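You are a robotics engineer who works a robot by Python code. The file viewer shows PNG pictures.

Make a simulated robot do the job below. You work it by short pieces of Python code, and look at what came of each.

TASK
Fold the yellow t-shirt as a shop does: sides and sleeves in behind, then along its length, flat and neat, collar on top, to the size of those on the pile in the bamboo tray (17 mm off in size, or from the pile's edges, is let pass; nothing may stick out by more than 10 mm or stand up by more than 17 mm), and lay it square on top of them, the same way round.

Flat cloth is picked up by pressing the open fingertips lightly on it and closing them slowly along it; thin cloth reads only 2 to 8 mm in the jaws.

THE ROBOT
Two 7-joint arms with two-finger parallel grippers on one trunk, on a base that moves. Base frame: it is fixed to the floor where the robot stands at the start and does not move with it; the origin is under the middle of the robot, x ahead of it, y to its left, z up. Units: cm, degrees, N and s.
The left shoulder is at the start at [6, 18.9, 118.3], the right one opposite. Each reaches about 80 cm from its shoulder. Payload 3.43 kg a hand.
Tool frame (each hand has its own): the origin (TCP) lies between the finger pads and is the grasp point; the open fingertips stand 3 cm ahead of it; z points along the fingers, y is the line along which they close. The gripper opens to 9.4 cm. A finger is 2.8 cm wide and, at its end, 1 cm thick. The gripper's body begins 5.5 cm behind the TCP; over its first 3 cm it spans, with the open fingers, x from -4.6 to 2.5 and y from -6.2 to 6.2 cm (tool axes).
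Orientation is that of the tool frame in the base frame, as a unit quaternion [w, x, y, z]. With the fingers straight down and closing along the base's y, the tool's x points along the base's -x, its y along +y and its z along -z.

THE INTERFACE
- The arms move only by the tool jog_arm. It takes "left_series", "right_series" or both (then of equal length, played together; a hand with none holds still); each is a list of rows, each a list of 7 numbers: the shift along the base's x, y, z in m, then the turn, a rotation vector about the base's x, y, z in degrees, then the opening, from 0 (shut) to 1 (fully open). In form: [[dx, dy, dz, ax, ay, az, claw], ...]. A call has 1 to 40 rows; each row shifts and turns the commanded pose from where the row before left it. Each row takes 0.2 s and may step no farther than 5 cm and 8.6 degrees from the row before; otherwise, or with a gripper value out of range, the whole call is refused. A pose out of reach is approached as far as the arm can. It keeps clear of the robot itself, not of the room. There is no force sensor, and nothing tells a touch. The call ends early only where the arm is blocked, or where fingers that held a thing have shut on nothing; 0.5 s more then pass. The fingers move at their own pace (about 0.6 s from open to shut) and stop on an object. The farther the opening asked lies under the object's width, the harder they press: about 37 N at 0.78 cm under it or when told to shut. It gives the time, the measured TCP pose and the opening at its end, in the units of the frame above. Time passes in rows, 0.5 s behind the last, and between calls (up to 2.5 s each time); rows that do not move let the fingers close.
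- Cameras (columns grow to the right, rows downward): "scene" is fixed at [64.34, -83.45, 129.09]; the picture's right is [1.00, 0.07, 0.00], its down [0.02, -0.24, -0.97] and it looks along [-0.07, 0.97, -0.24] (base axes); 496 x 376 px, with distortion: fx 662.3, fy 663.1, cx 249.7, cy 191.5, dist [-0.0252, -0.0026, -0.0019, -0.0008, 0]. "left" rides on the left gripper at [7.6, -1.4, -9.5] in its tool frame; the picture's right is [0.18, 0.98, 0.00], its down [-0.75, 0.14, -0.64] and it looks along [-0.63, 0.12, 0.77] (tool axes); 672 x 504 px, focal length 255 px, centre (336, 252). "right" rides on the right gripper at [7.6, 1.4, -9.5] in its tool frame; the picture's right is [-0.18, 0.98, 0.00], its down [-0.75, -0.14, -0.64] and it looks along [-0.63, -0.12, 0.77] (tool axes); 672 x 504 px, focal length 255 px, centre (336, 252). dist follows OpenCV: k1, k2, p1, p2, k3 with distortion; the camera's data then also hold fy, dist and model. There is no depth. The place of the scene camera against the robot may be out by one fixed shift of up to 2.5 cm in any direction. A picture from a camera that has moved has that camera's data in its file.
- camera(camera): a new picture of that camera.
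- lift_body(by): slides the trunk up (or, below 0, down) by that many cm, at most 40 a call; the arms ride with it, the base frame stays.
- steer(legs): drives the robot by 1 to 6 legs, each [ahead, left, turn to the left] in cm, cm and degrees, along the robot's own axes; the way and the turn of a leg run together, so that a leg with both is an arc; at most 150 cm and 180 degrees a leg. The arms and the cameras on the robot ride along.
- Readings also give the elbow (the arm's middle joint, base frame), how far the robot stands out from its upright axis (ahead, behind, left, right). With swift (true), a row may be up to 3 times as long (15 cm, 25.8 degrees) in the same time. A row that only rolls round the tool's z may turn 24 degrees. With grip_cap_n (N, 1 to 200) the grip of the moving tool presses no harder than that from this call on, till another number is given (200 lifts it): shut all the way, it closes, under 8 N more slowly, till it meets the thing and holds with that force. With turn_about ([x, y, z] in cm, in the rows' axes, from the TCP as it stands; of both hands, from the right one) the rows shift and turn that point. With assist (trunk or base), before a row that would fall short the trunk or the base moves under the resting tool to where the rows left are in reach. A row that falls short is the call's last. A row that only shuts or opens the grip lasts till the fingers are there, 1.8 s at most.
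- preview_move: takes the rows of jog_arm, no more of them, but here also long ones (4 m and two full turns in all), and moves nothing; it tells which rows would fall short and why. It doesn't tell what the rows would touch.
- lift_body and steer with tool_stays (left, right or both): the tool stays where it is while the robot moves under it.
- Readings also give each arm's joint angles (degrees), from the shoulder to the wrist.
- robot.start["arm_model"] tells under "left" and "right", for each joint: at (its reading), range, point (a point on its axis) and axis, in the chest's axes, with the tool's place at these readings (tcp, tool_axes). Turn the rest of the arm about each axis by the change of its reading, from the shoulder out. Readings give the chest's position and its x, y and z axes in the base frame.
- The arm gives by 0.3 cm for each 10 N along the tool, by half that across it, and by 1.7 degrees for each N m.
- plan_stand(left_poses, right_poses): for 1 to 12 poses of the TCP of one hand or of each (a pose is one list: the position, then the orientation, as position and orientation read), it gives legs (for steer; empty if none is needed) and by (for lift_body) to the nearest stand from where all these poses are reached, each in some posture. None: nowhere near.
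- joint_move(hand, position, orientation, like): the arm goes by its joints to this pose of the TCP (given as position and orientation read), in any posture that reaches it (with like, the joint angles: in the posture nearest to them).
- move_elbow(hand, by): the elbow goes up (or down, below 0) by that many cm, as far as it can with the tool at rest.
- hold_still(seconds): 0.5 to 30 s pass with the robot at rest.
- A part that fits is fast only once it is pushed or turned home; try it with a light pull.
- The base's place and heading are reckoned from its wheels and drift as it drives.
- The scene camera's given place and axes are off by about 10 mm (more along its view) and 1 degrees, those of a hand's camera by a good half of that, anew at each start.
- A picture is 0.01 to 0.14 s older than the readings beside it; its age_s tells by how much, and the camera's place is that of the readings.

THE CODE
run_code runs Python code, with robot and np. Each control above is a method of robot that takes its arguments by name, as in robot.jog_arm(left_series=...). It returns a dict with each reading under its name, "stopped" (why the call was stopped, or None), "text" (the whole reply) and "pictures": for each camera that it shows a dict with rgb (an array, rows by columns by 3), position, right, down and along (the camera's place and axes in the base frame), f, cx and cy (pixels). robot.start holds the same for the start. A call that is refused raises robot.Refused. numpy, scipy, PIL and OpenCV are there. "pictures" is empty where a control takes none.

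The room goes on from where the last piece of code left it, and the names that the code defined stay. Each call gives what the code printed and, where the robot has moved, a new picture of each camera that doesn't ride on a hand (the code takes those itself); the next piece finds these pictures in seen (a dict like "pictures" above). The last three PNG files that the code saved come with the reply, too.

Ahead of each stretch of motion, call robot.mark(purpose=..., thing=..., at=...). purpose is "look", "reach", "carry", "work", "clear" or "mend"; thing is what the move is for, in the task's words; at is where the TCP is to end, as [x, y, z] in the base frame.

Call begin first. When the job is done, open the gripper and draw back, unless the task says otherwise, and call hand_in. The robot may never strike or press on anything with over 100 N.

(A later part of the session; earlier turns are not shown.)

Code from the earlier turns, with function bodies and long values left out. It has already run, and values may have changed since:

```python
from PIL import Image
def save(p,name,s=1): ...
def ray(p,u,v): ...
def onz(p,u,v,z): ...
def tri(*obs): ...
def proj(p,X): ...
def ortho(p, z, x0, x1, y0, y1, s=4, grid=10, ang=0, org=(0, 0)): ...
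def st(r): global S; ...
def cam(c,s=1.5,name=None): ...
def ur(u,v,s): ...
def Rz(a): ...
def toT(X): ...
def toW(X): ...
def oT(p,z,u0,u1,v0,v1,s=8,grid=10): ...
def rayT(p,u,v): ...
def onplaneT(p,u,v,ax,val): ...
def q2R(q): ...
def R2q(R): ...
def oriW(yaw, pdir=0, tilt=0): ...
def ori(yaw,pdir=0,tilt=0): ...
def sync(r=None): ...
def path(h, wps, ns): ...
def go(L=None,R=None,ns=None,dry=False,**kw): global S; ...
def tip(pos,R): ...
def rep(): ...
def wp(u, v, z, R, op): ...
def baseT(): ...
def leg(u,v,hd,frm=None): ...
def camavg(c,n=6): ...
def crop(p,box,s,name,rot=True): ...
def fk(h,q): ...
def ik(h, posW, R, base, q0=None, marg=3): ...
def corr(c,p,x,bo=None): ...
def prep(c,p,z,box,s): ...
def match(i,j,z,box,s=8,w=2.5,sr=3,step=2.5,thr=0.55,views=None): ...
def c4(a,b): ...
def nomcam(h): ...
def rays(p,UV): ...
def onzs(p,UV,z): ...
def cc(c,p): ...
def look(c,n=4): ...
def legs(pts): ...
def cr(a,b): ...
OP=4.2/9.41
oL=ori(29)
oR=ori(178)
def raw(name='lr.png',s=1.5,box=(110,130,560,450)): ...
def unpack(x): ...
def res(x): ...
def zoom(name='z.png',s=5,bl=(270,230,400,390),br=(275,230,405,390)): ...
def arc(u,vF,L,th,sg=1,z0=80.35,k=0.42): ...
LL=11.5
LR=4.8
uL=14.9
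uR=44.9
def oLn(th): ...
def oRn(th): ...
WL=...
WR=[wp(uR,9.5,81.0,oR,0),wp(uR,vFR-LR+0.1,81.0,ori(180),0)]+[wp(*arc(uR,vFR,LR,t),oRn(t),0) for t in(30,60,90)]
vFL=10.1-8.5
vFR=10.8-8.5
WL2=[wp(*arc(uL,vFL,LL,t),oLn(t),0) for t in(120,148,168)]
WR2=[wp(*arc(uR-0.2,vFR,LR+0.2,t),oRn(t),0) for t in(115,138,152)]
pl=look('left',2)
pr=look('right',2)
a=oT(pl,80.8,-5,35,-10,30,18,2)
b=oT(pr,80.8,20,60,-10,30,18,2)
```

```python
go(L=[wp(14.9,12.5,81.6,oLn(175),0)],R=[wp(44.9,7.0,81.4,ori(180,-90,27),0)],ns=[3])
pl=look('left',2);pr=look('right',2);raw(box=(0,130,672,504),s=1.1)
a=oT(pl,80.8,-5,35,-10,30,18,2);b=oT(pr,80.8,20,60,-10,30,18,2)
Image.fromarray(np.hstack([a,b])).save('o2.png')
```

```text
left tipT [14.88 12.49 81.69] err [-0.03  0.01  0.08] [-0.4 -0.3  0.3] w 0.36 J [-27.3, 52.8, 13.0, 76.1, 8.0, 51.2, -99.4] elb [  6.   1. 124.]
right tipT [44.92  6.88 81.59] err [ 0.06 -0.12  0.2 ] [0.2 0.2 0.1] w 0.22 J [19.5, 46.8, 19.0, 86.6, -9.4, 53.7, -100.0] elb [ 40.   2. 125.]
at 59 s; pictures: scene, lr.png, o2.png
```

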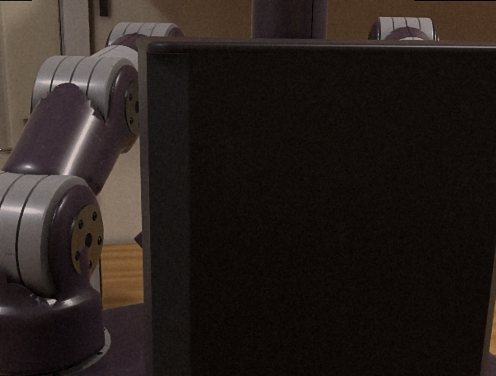

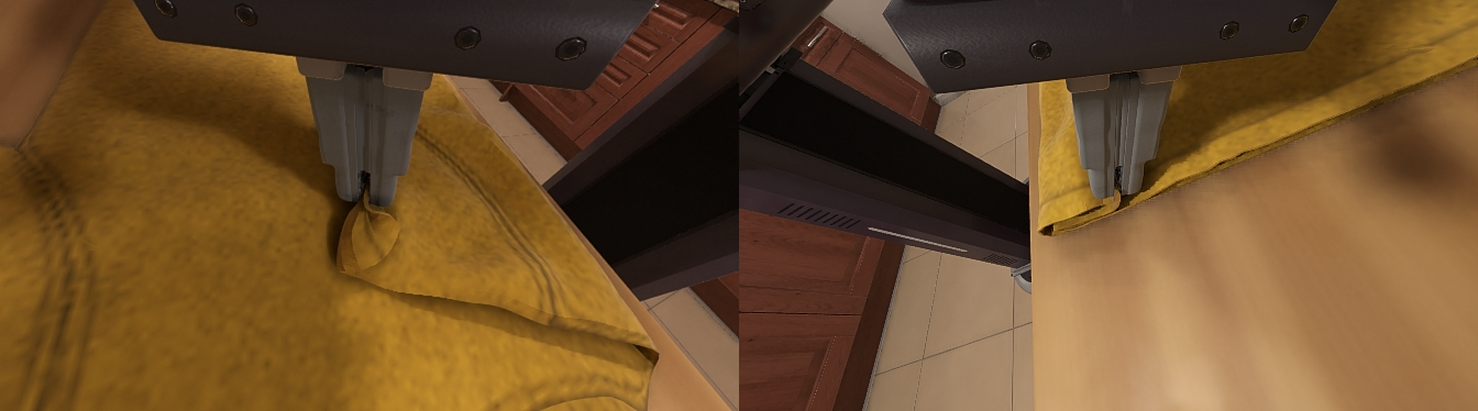

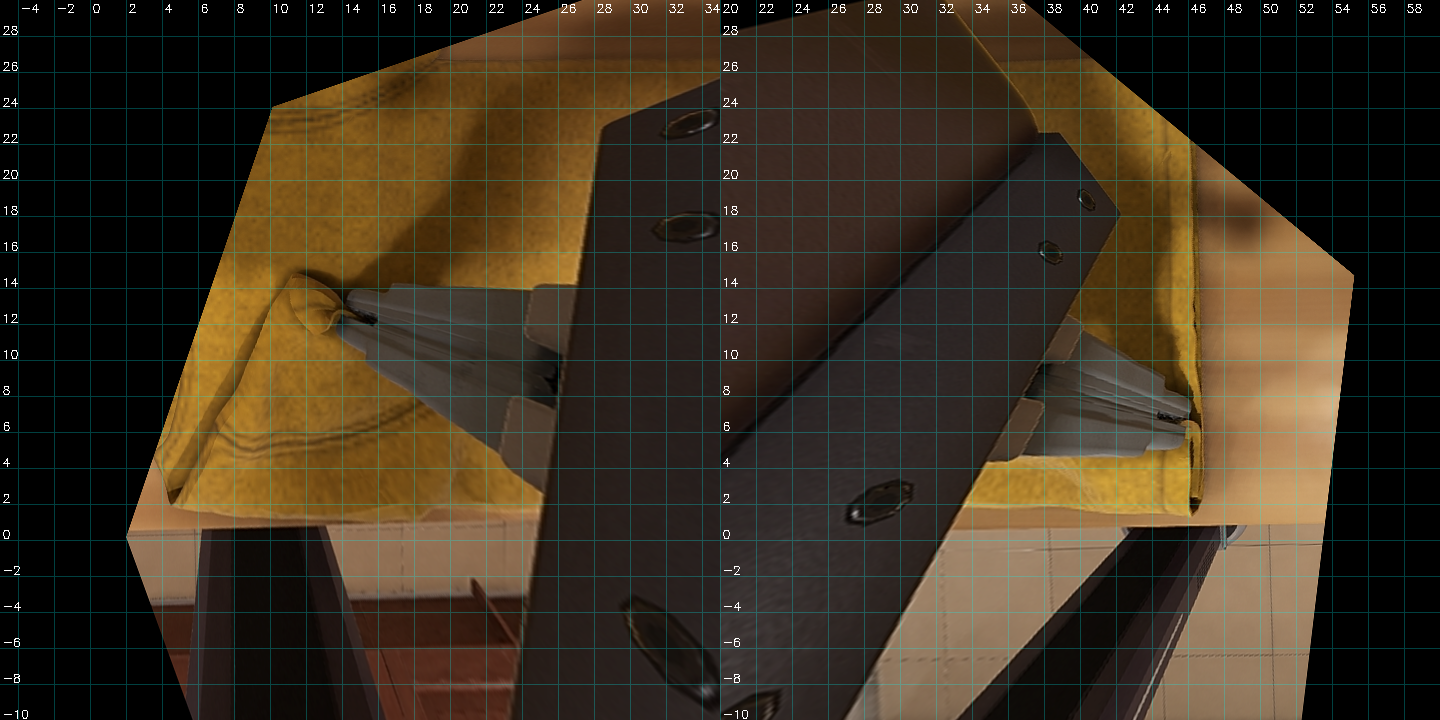

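```python
robot.mark(purpose='clear',thing='near side and sleeve of the yellow t-shirt',at=list(toW([12,17,98]).round(1)))
go(L=[wp(14.9,12.6,81.9,oLn(175),2.6/9.41),wp(16.3,15.6,82.8,ori(-25,-90,6),3.2/9.41),wp(10,17,96,ori(-5),OP)],
   R=[wp(44.9,7.2,82.0,ori(180,-90,25),2.6/9.41),wp(44.9,10.4,82.8,ori(180,-90,15),3.2/9.41),wp(42,16,96,ori(180),OP)],ns=[3,4,6])
pl=look('left',4);pr=look('right',4);raw(box=(0,130,672,504),s=1.1)
a=oT(pl,80.6,-2,52,-5,40,14,2);b=oT(pr,80.6,-2,52,-5,40,14,2)
Image.fromarray(np.hstack([a,b])).save('o2.png')
```

```text
left tipT [ 9.97 16.88 96.14] err [-0.01 -0.12  0.14] [-0.1 -0.2  0.1] w 4.18 J [-22.4, 31.5, 10.5, 86.4, 0.2, 51.5, -74.9] elb [  2.  -5. 134.]
right tipT [41.98 15.9  96.21] err [ 0.02 -0.11  0.21] [0.1 0.1 0.1] w 4.22 J [16.3, 23.0, 14.8, 95.4, 0.2, 46.6, -104.2] elb [ 37.  -6. 136.]
at 63 s; pictures: scene, lr.png, o2.png
```

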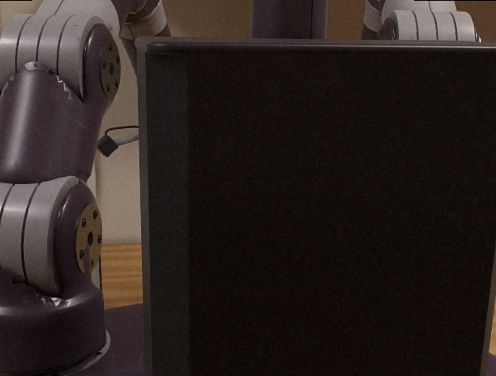

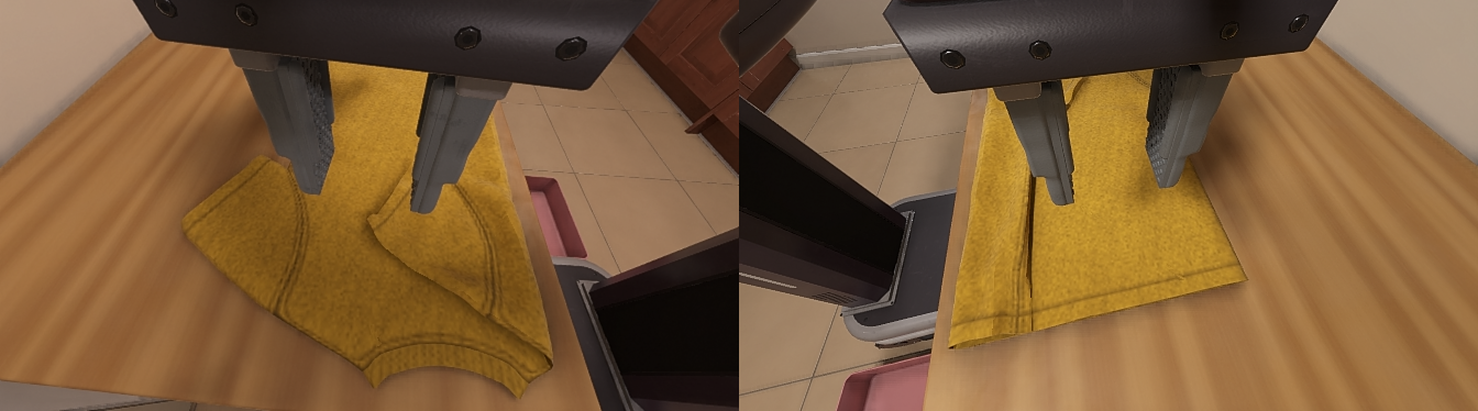

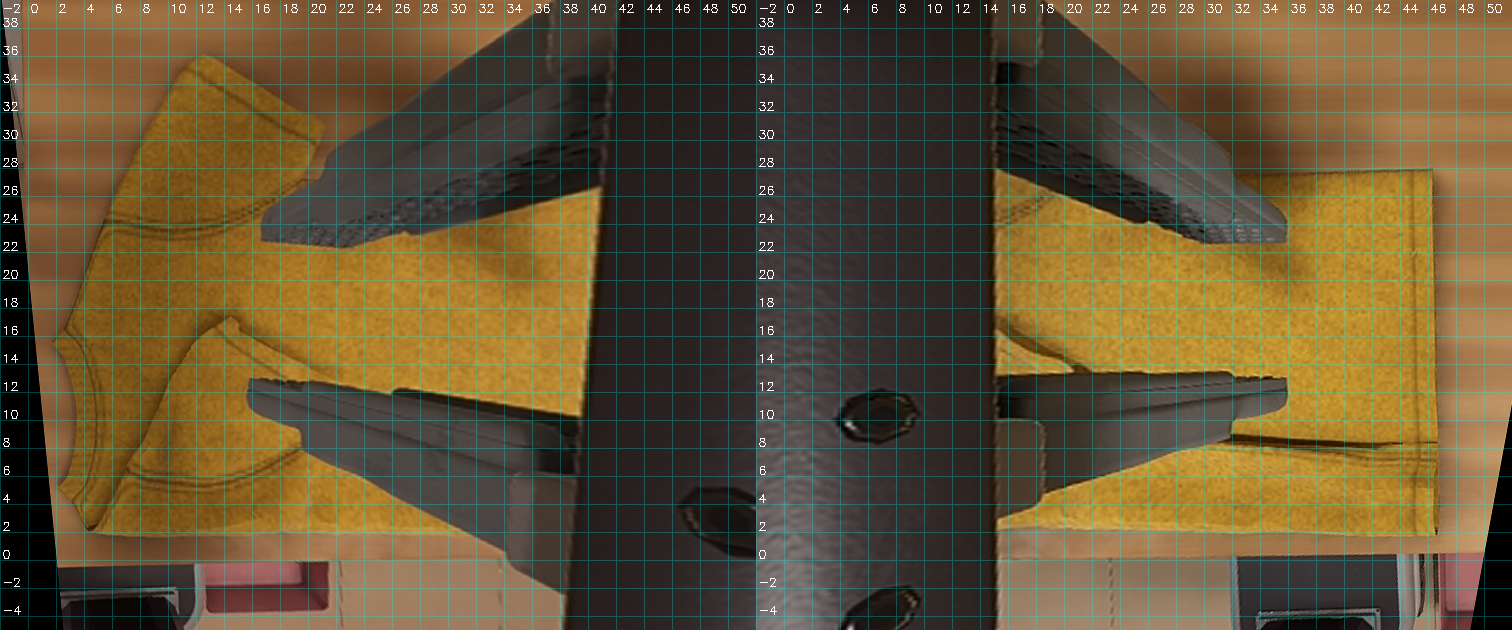

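```python
zoom(s=3.6,bl=(310,230,510,500),br=(170,200,370,470))
a=oT(pl,80.5,0,26,-2,38,24,2);b=oT(pr,80.5,26,52,-2,38,24,2)
Image.fromarray(np.hstack([a,b])).save('o2.png')
```

```text
at 63 s; pictures: z.png, o2.png
```

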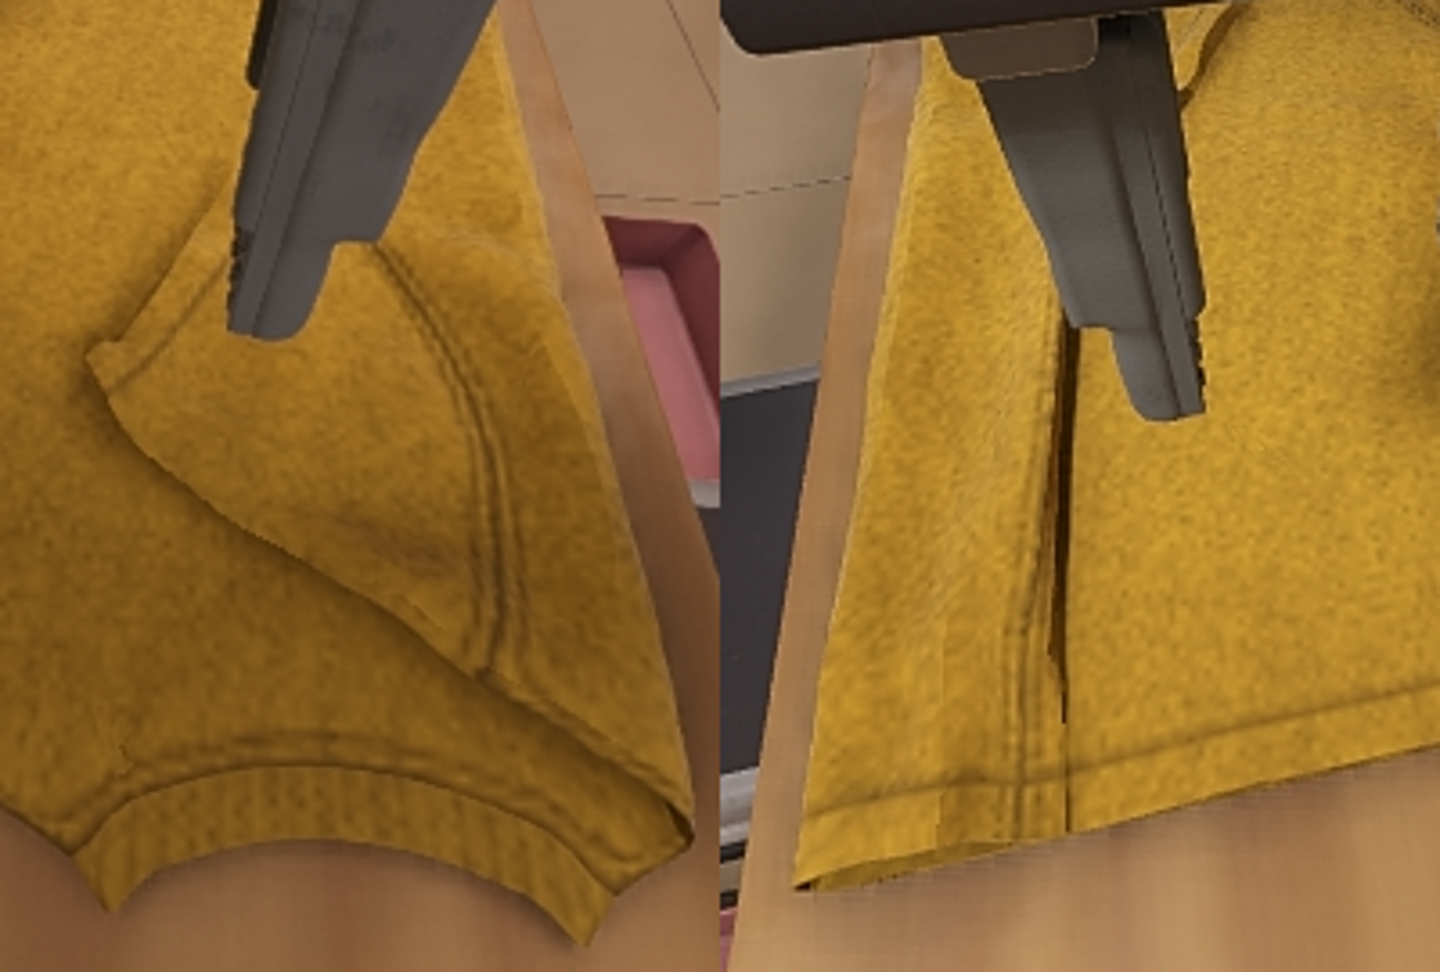

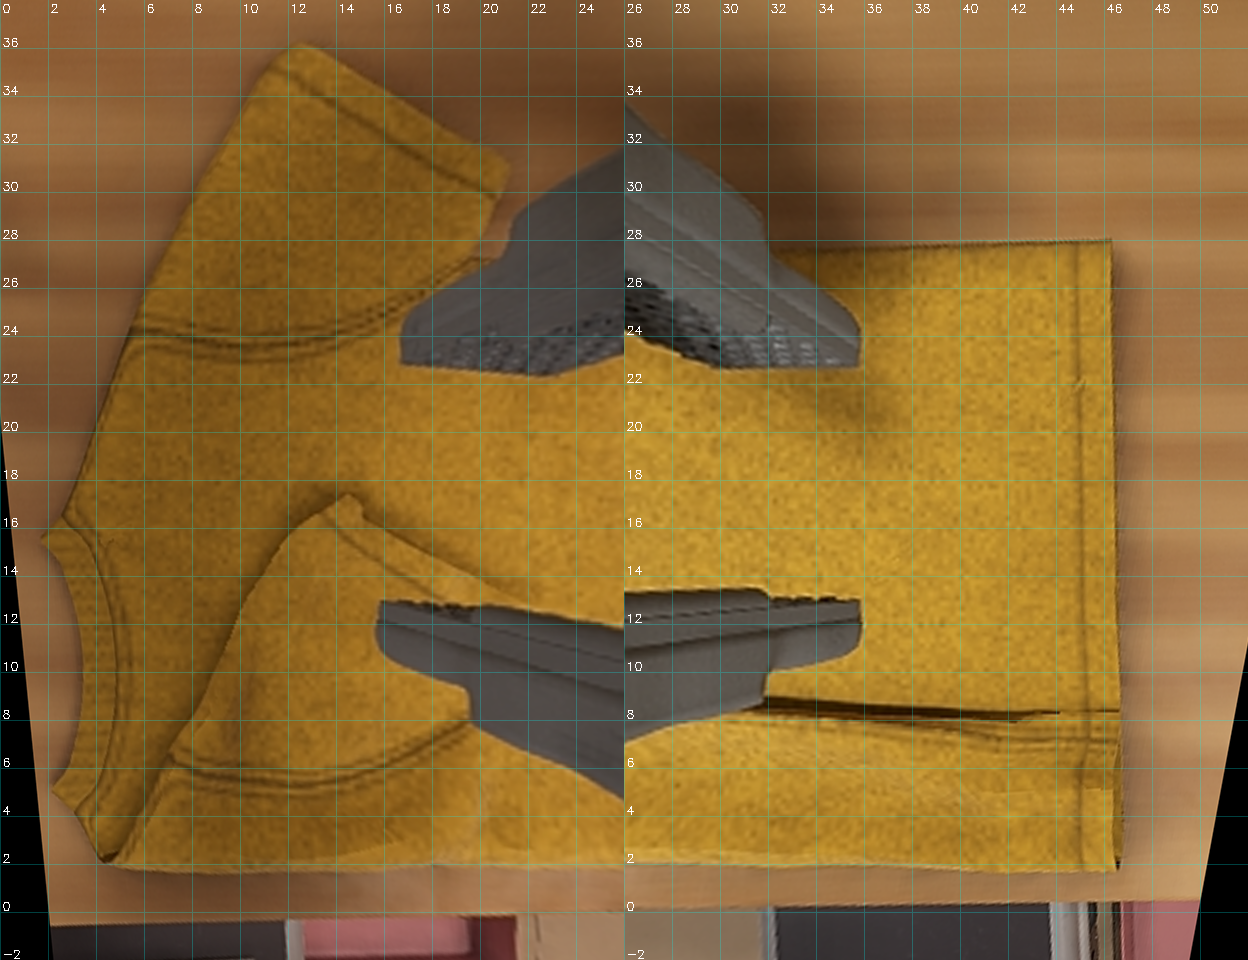

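```python
oLf=ori(-30);oRf=ori(181)
nF=np.array([np.sin(np.radians(30)),np.cos(np.radians(30))])
cL=np.array([16.2,34.2])-1.1*nF;cR=np.array([44.5,26.9])
for B in[(13,-26.7,80,110.8),(13,-26.7,80,115),(13,-26,79,110.8)]:
    for z in(79.8,83.5):
        print(B,z,[(round(a[0],2),a[1].round(0)[5]) for a in(ik('left',*wp(*cL,z,oLf,1)[:2],B,marg=1),ik('right',*wp(*cR,z,oRf,1)[:2],B,marg=1))])
print(leg(13,-26.5,80))
```

```text
(13, -26.7, 80, 110.8) 79.8 [(0.0, np.float64(53.0)), (0.0, np.float64(47.0))]
(13, -26.7, 80, 110.8) 83.5 [(0.01, np.float64(54.0)), (0.0, np.float64(50.0))]
(13, -26.7, 80, 115) 79.8 [(0.0, np.float64(51.0)), (0.0, np.float64(45.0))]
(13, -26.7, 80, 115) 83.5 [(0.0, np.float64(53.0)), (0.0, np.float64(47.0))]
(13, -26, 79, 110.8) 79.8 [(0.0, np.float64(50.0)), (0.0, np.float64(46.0))]
(13, -26, 79, 110.8) 83.5 [(0.0, np.float64(53.0)), (0.0, np.float64(49.0))]
[3.9930779953289273, 0.9847459295794918, -12.299999999999997]
at 63 s; pictures: none, as the robot has not moved
```

```python
robot.mark(purpose='reach',thing='far sleeve and hem of the yellow t-shirt',at=list(toW([*cL,83]).round(1)))
r=st(robot.steer(legs=[leg(13,-26.3,80)])); sync(); print(baseT(),r['text'][-200:] if r['stopped'] else '')
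go(L=[wp(*cL,82.5,oLf,OP)],R=[wp(*cR,82.5,oRf,OP)],ns=[8])
pl=look('left',3);pr=look('right',3);raw()
a=oT(pl,80.3,2,28,16,42,26,2);b=oT(pr,80.3,28,54,16,42,26,2)
Image.fromarray(np.hstack([a,b])).save('o2.png')
```

```text
{'stopped': None, 't': 64.6, 'left_position': [51.14, 18.6, 99.08], 'left_orientation': [0.002, -0.009, 1.0, -0.001], 'left_gripper_width': 4.18, 'right_position': [83.19, 20.81, 99.15], 'right_orientation': [0.0, 0.999, 0.052, -0.001], 'right_gripper_width': 4.22, 'robot x, y, heading': [59.59, -28.3, 98.3], 'chest position': [59.6, -28.19, 110.78]}
(array([ 12.8, -26.2]), 80.3) 
left tipT [15.67 33.22 82.55] err [ 0.03 -0.03  0.05] [ 0.1 -0.   0.2] w 4.18 J [-12.3, 64.3, 6.2, 56.4, 0.1, 52.8, -97.8] elb [  7.  11. 120.]
right tipT [44.57 26.92 82.46] err [ 0.06  0.03 -0.04] [ 0.2 -0.1  0. ] w 4.22 J [3.7, 57.5, 11.0, 64.2, -0.1, 47.0, -104.4] elb [ 39.   5. 122.]
at 67 s; pictures: scene, lr.png, o2.png
```

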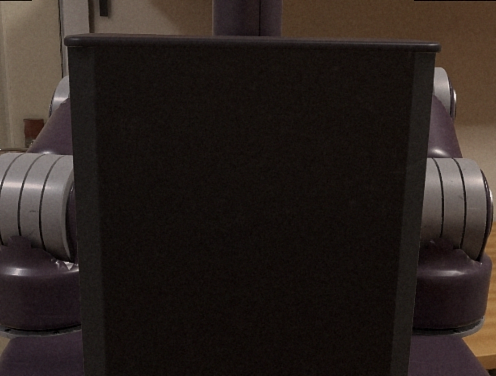

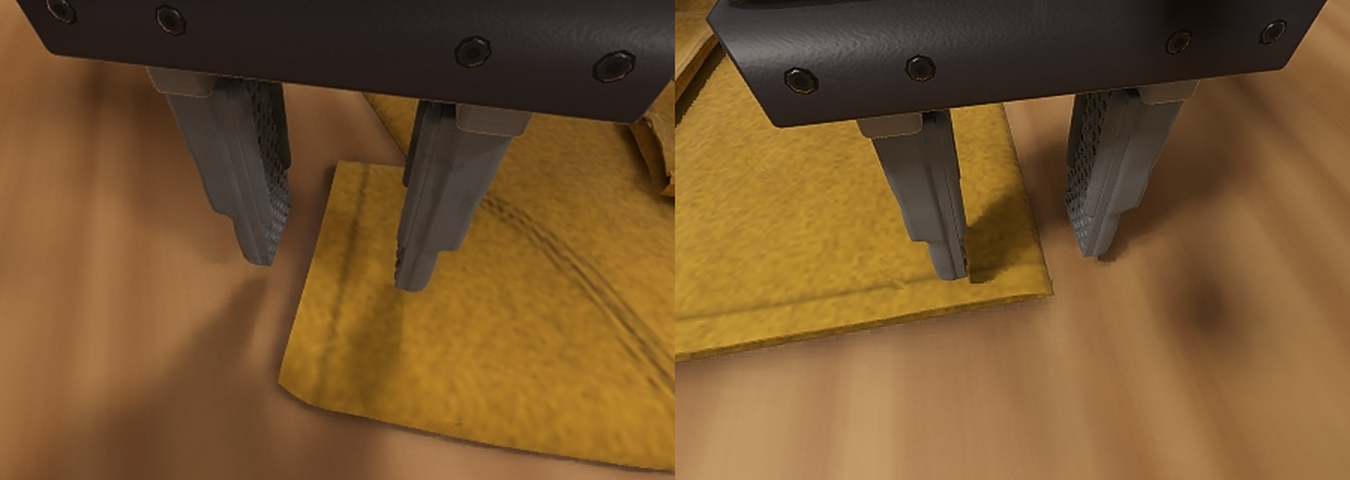

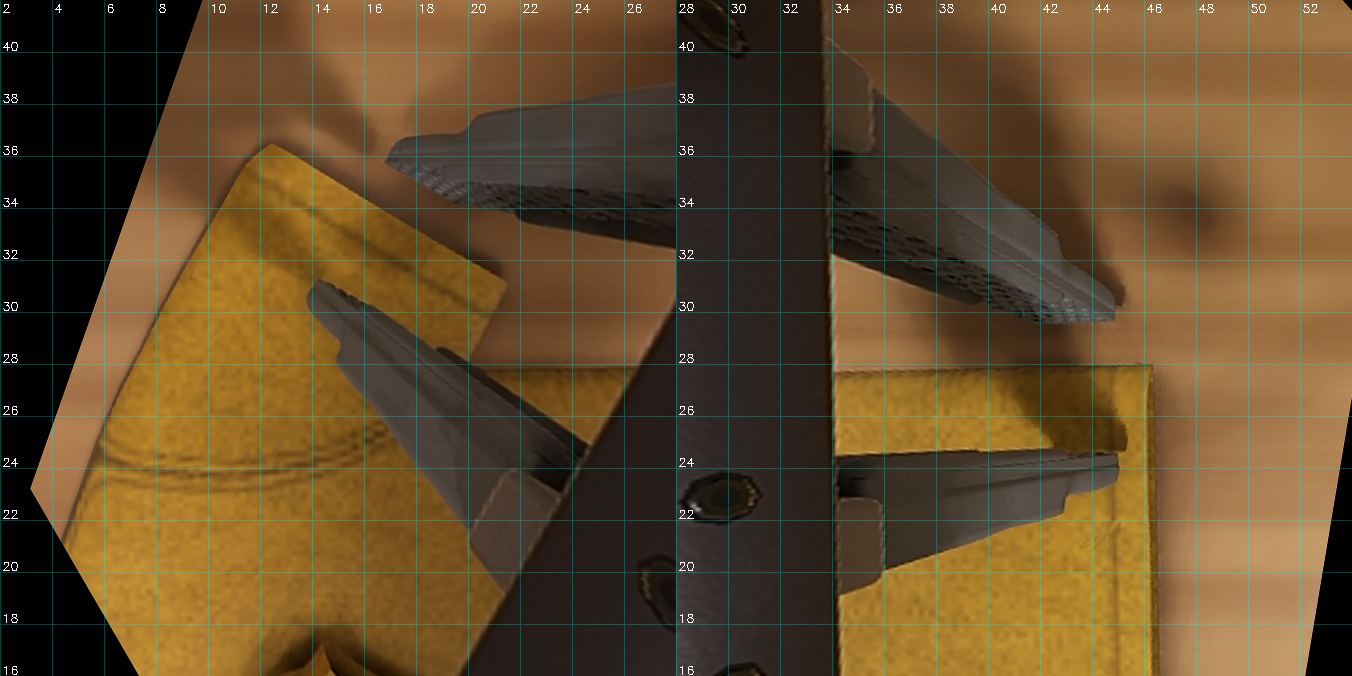

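```python
cL=np.array([16.2,34.15])-1.1*nF;cR=np.array([44.5,26.85])
go(L=[wp(*cL,79.8,oLf,OP)],R=[wp(*cR,79.8,oRf,OP)],ns=[4])
pl=look('left',3);pr=look('right',3);raw(box=(0,130,672,504),s=1.1)
```

```text
left tipT [15.62 33.09 79.97] err [ 0.   -0.12  0.17] [ 0.1 -0.   0.2] w 4.18 J [-12.3, 67.6, 6.7, 54.5, 0.1, 51.0, -97.8] elb [  7.  11. 118.]
right tipT [44.56 26.9  80.11] err [0.04 0.05 0.31] [ 0.3 -0.2  0. ] w 4.22 J [3.7, 60.7, 11.4, 62.3, -0.2, 45.2, -104.3] elb [ 39.   6. 120.]
at 69 s; pictures: scene, lr.png
```

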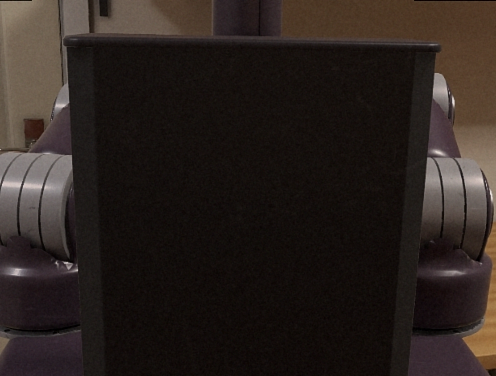

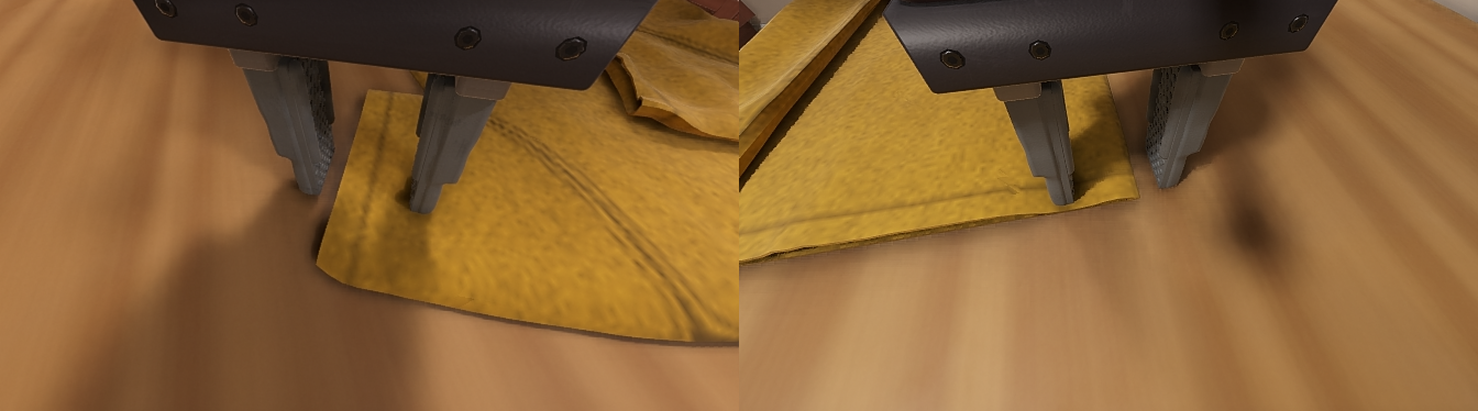

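```python
zoom('z0.png',s=3.5,bl=(472,130,672,300),br=(0,130,200,300))
robot.mark(purpose='work',thing='far side and sleeve of the yellow t-shirt',at=list(toW([15,11,85]).round(1)))
cL2=cL+[-0.95,0.0]
go(L=[wp(*(cL+[-0.63,0]),79.75,oLf,1.5/9.41),wp(*cL2,79.75,oLf,0),wp(*cL2,79.75,oLf,0)],R=[wp(*cR,79.85,oRf,1.5/9.41),wp(*cR,79.9,oRf,0),wp(*cR,79.9,oRf,0)],ns=[6,1,1])
pl=look('left',4);pr=look('right',4);zoom()
a=oT(pl,80.3,2,28,10,42,24,2);b=oT(pr,80.3,28,54,10,42,24,2)
Image.fromarray(np.hstack([a,b])).save('o2.png')
```

```text
left tipT [14.8  33.1  79.98] err [ 0.12 -0.06  0.23] [-0.1 -0.1  0.2] w 0.41 J [-11.4, 66.9, 7.1, 55.4, 0.1, 50.6, -98.6] elb [  6.  11. 118.]
right tipT [44.57 26.95 80.14] err [0.03 0.11 0.24] [ 0.1 -0.1 -0.1] w 0.24 J [3.7, 60.9, 11.2, 62.0, -0.1, 45.7, -104.4] elb [ 39.   6. 120.]
at 71 s; pictures: scene, z0.png, z.png, o2.png
```

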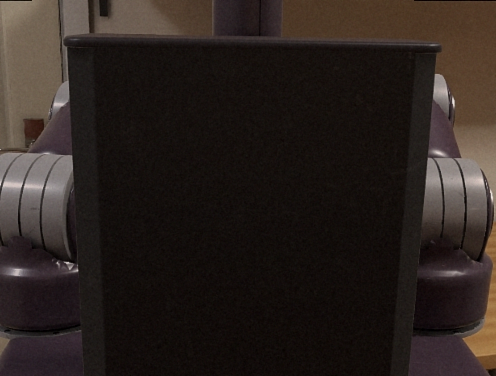

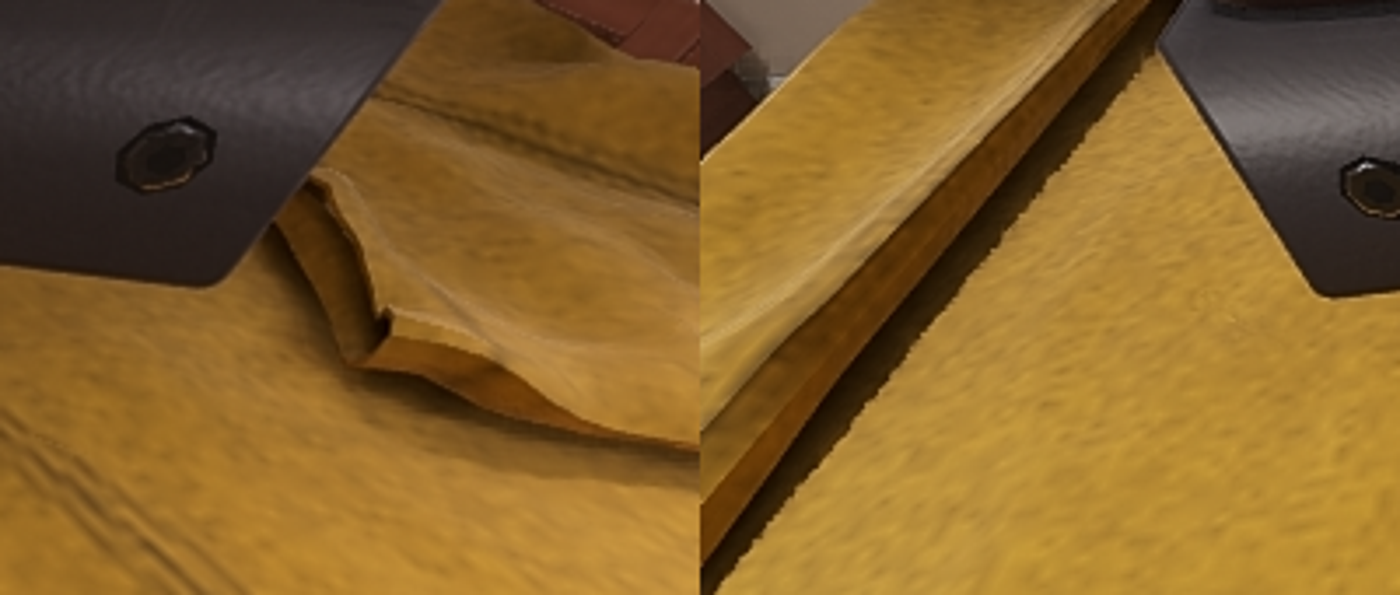

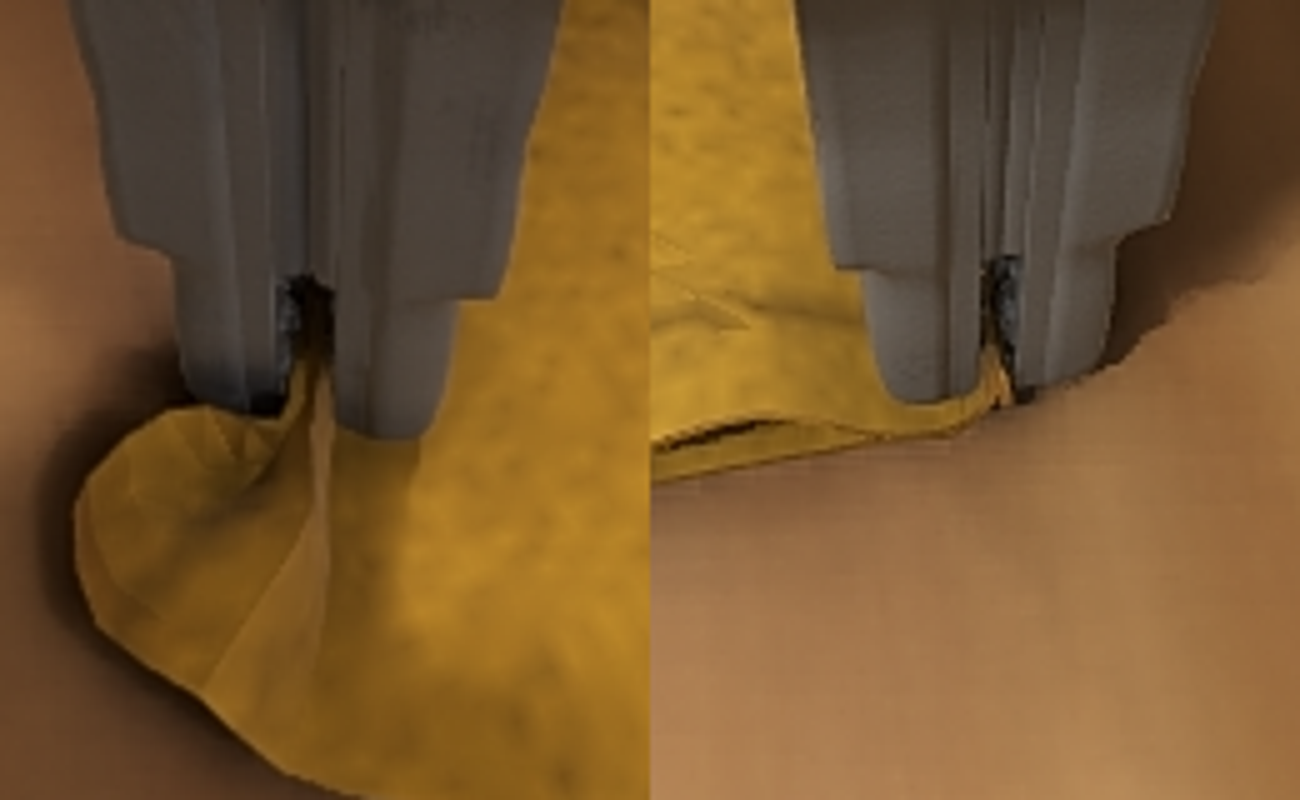

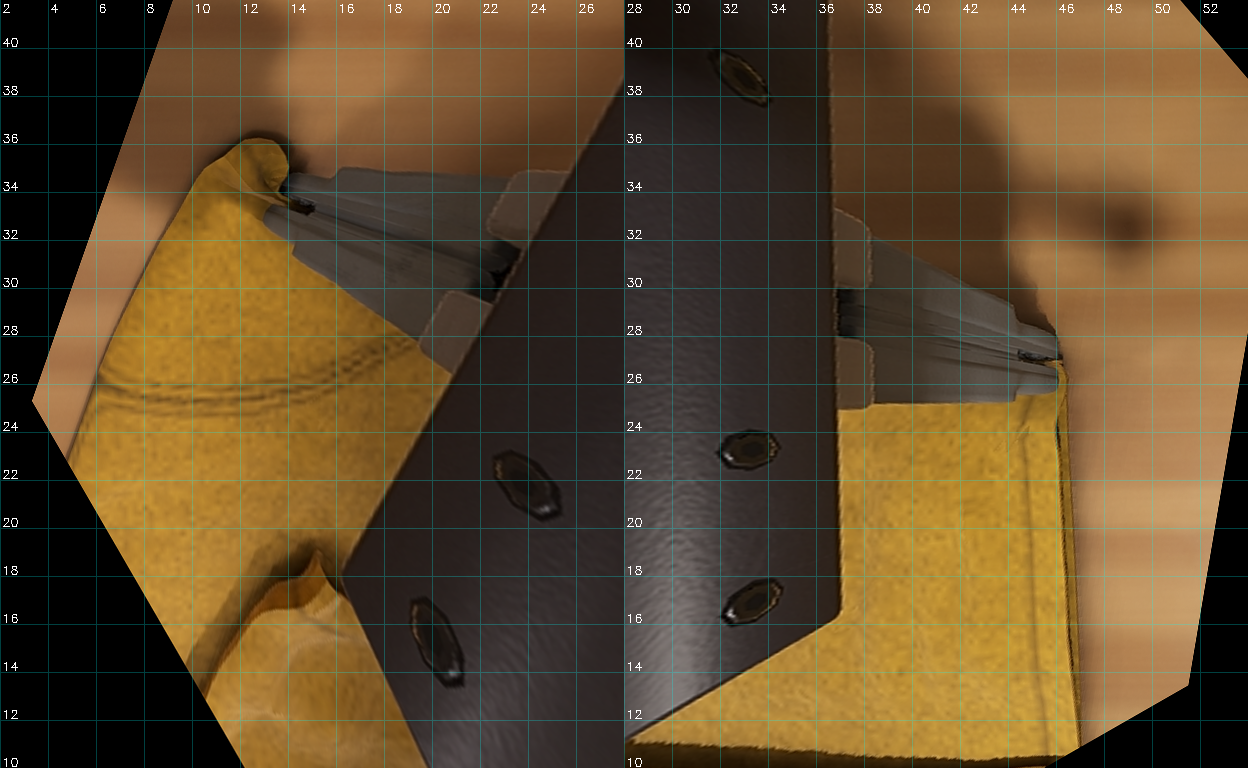

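```python
vFL=20.8;vFR=20.9;LL=12.3;LR=6.1;uL=14.9;uR=44.6
def oLF(th): return ori(-30*np.cos(np.radians(th)),90,35*th/170)
def oRF(th): return ori(181,90,35*th/170)
WL=[wp(*arc(uL,vFL,LL,t,-1),oLF(t),0) for t in(8,35,62,90,118,143,162)]
WR=[wp(*arc(uR,vFR,LR,t,-1),oRF(t),0) for t in(8,35,62,90,115,138,155)]
print([toT(tip(*w[:2])).round(1) for w in WL]);print([toT(tip(*w[:2])).round(1) for w in WR])
go(L=WL,R=WR,ns=[2,3,3,3,3,3,3])
pl=look('left',3);pr=look('right',3);raw(box=(0,130,672,504),s=1.1)
a=oT(pl,80.8,-2,34,-2,30,20,2);b=oT(pr,80.8,20,56,-2,30,20,2)
Image.fromarray(np.hstack([a,b])).save('o2.png')
```

```text
[array([14.9, 32.9, 82.1]), array([14.9, 30.7, 87.3]), array([14.9, 26.4, 90.8]), array([14.9, 20.8, 92. ]), array([14.9, 15.4, 90.4]), array([14.9, 11.8, 87.1]), array([14.9, 10.2, 83.8])]
[array([44.6, 26.9, 81.2]), array([44.6, 25.7, 83.7]), array([44.6, 23.6, 85.3]), array([44.6, 20.9, 85.8]), array([44.6, 18.7, 85.1]), array([44.6, 17.1, 83.8]), array([44.6, 16.4, 82.4])]
preview: right hand would fall short: row 19, 20 (row 19: joint 3, 7 at its end (1 is at the shoulder); short by 0.5 cm and 1.0 degrees; another posture of the arm reaches the last pose; with assist the robot looks for a place from which the rows are in reach)
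at 71 s; pictures: scene, lr.png, o2.png
```

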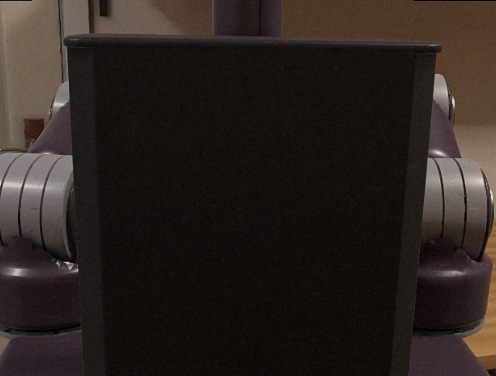

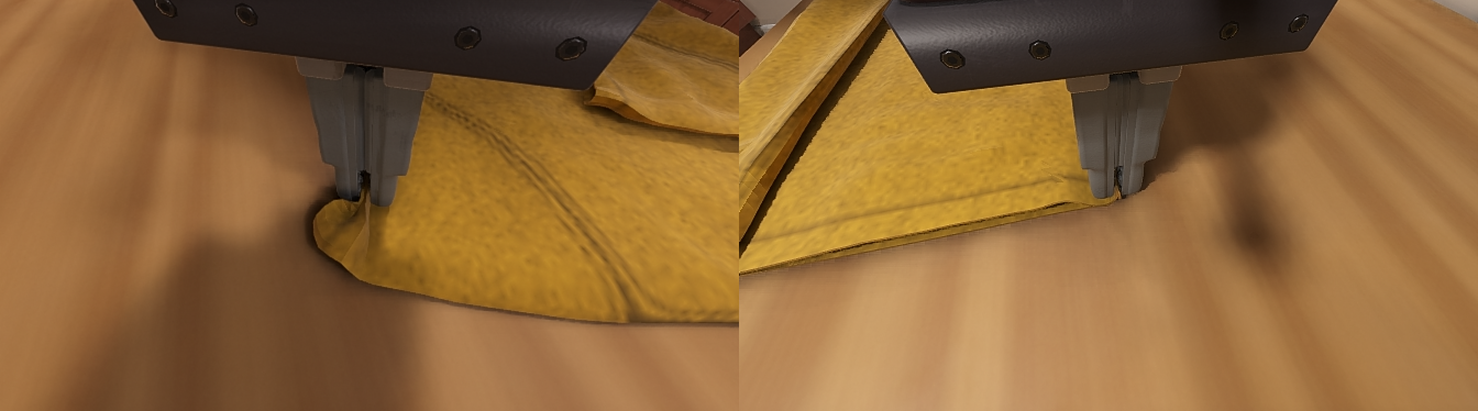

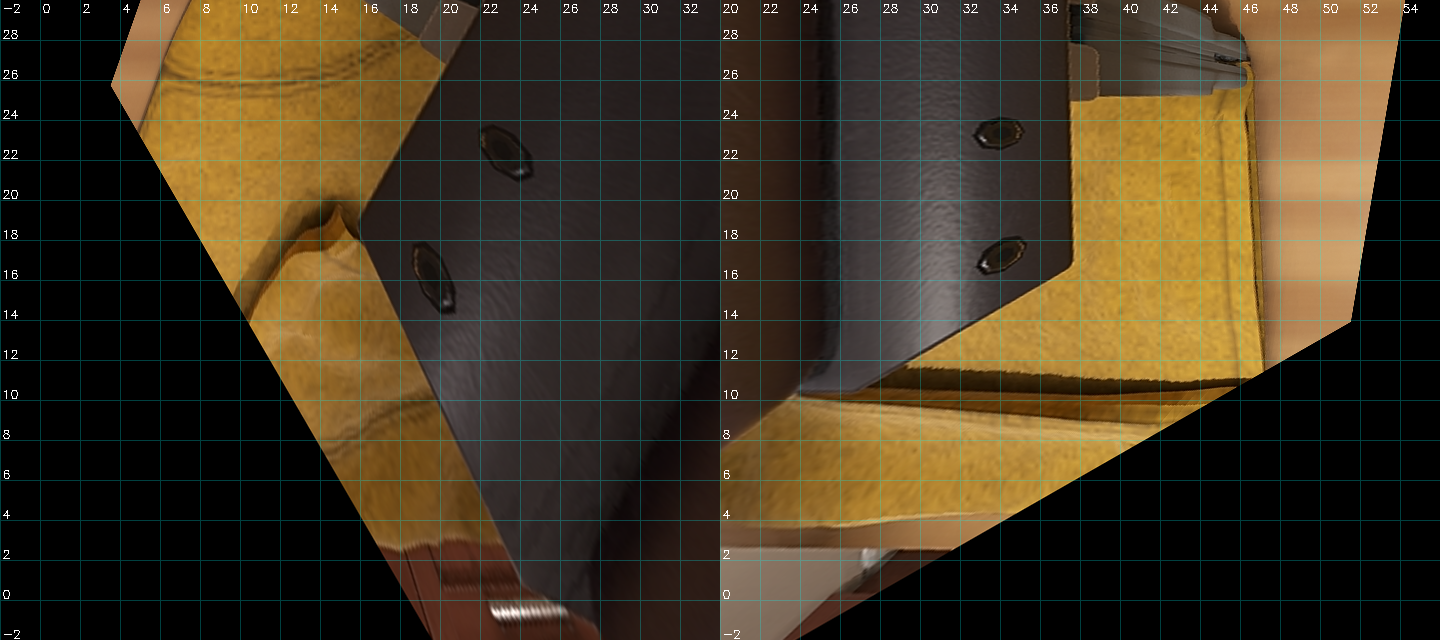

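```python
def oLF(th): return ori(-30*np.cos(np.radians(th)),75,24*th/160)
def oRF(th): return ori(181,80,22*th/155)
WL=[wp(*arc(uL,vFL,LL,t,-1),oLF(t),0) for t in(8,35,62,90,118,143,162)]
WR=[wp(*arc(uR,vFR,LR,t,-1),oRF(t),0) for t in(8,35,62,90,115,138,155)]
r=go(L=WL,R=WR,ns=[2,3,3,3,3,3,3])
if r:
    pl=look('left',3);pr=look('right',3);raw(box=(0,130,672,504),s=1.1)
    a=oT(pl,80.8,-2,34,-2,30,20,2);b=oT(pr,80.8,20,56,-2,30,20,2)
    Image.fromarray(np.hstack([a,b])).save('o2.png')
```

```text
left tipT [14.94 10.14 83.86] err [ 0.07 -0.07  0.07] [ 0.   0.2 -0.1] w 0.38 J [-34.1, -18.7, 85.2, 89.7, -79.4, 11.8, 59.3] elb [  3.  -9. 129.]
right tipT [44.66 16.34 82.36] err [ 0.07 -0.04 -0.09] [-0.1 -0.   0. ] w 0.24 J [9.1, 10.4, 62.0, 83.9, 59.7, 3.8, -168.9] elb [ 39.  -6. 128.]
at 75 s; pictures: scene, lr.png, o2.png
```

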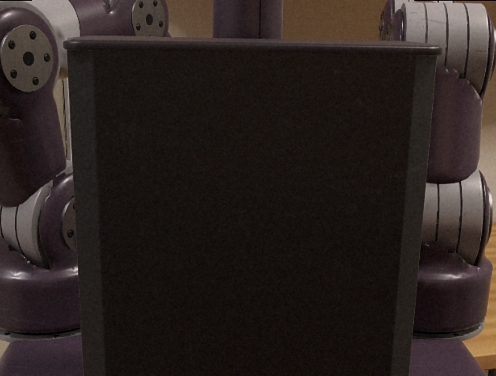

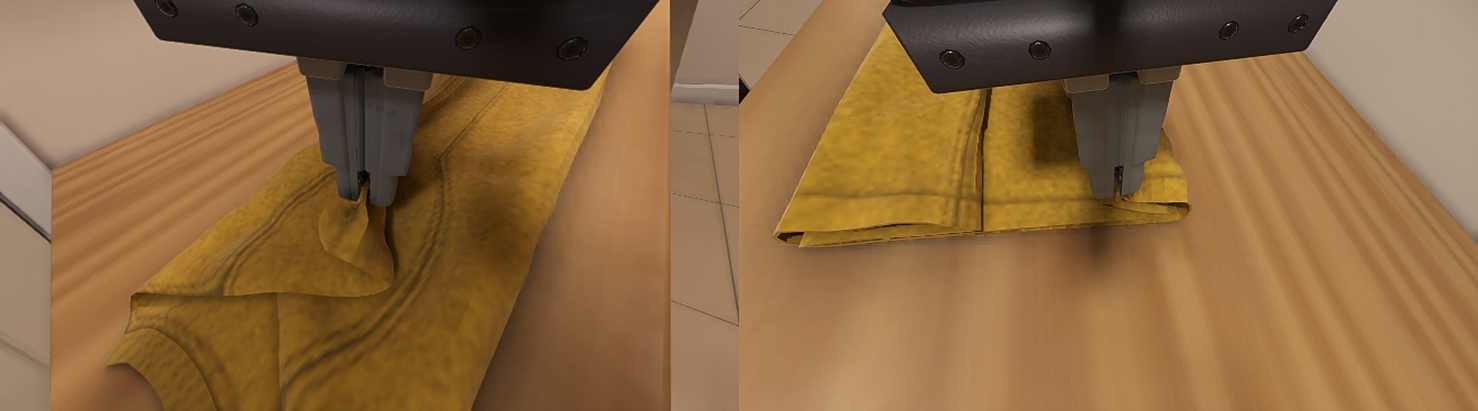

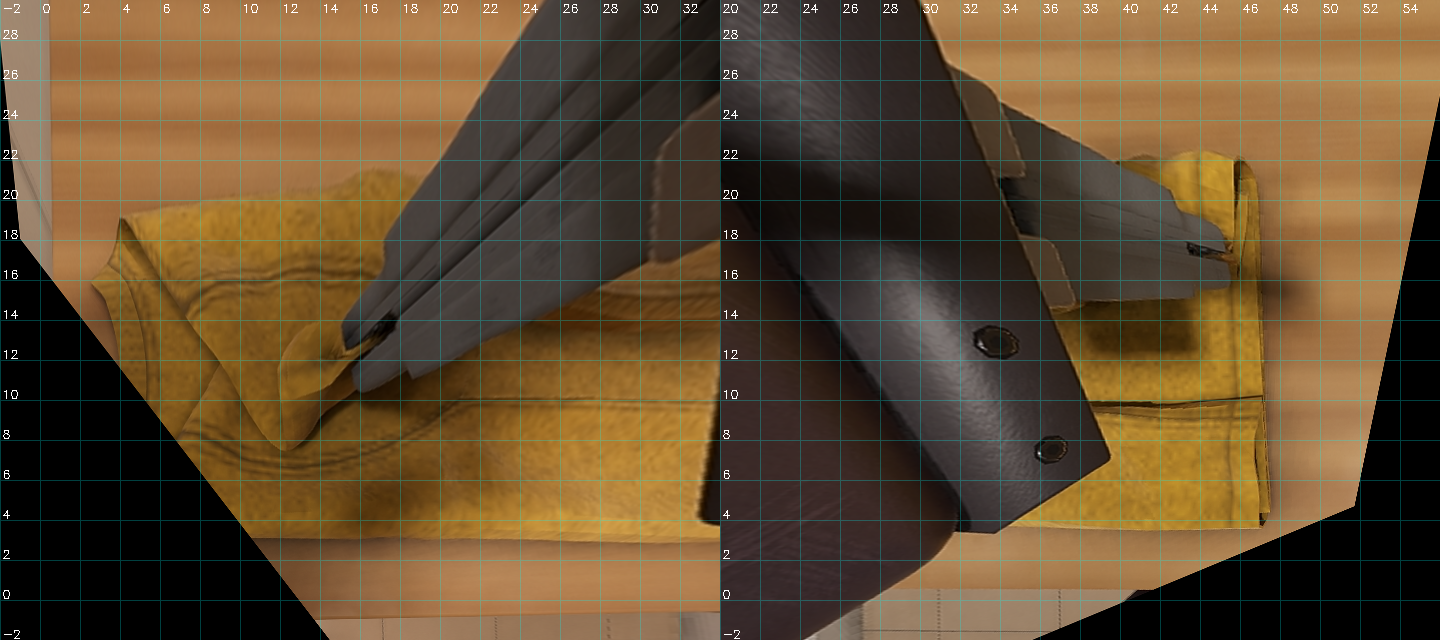

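```python
go(L=[wp(15.0,11.3,82.9,oLF(162),0)],R=[wp(44.9,15.2,81.7,oRF(155),0)],ns=[4])
pl=look('left',3);pr=look('right',3);raw(box=(0,130,672,504),s=1.1)
a=oT(pl,81,-2,34,-2,30,20,2);b=oT(pr,81,20,56,-2,30,20,2)
Image.fromarray(np.hstack([a,b])).save('o2.png');print(toT(pl['position']),toT(pr['position']))
```

```text
left tipT [15.02 11.23 82.98] err [ 0.04 -0.06  0.09] [-0.1  0.1  0. ] w 0.38 J [-32.5, -13.1, 81.9, 89.2, -89.0, 11.0, 67.7] elb [  3.  -8. 128.]
right tipT [44.97 15.2  81.68] err [ 0.06  0.02 -0.02] [ 0.1 -0.1 -0. ] w 0.24 J [10.2, 6.3, 68.6, 81.2, 60.3, 4.2, -170.6] elb [ 38.  -7. 127.]
[ 8.18203772  2.37394378 91.56467634] [51.71033529  8.82449935 93.47303045]
at 77 s; pictures: scene, lr.png, o2.png
```

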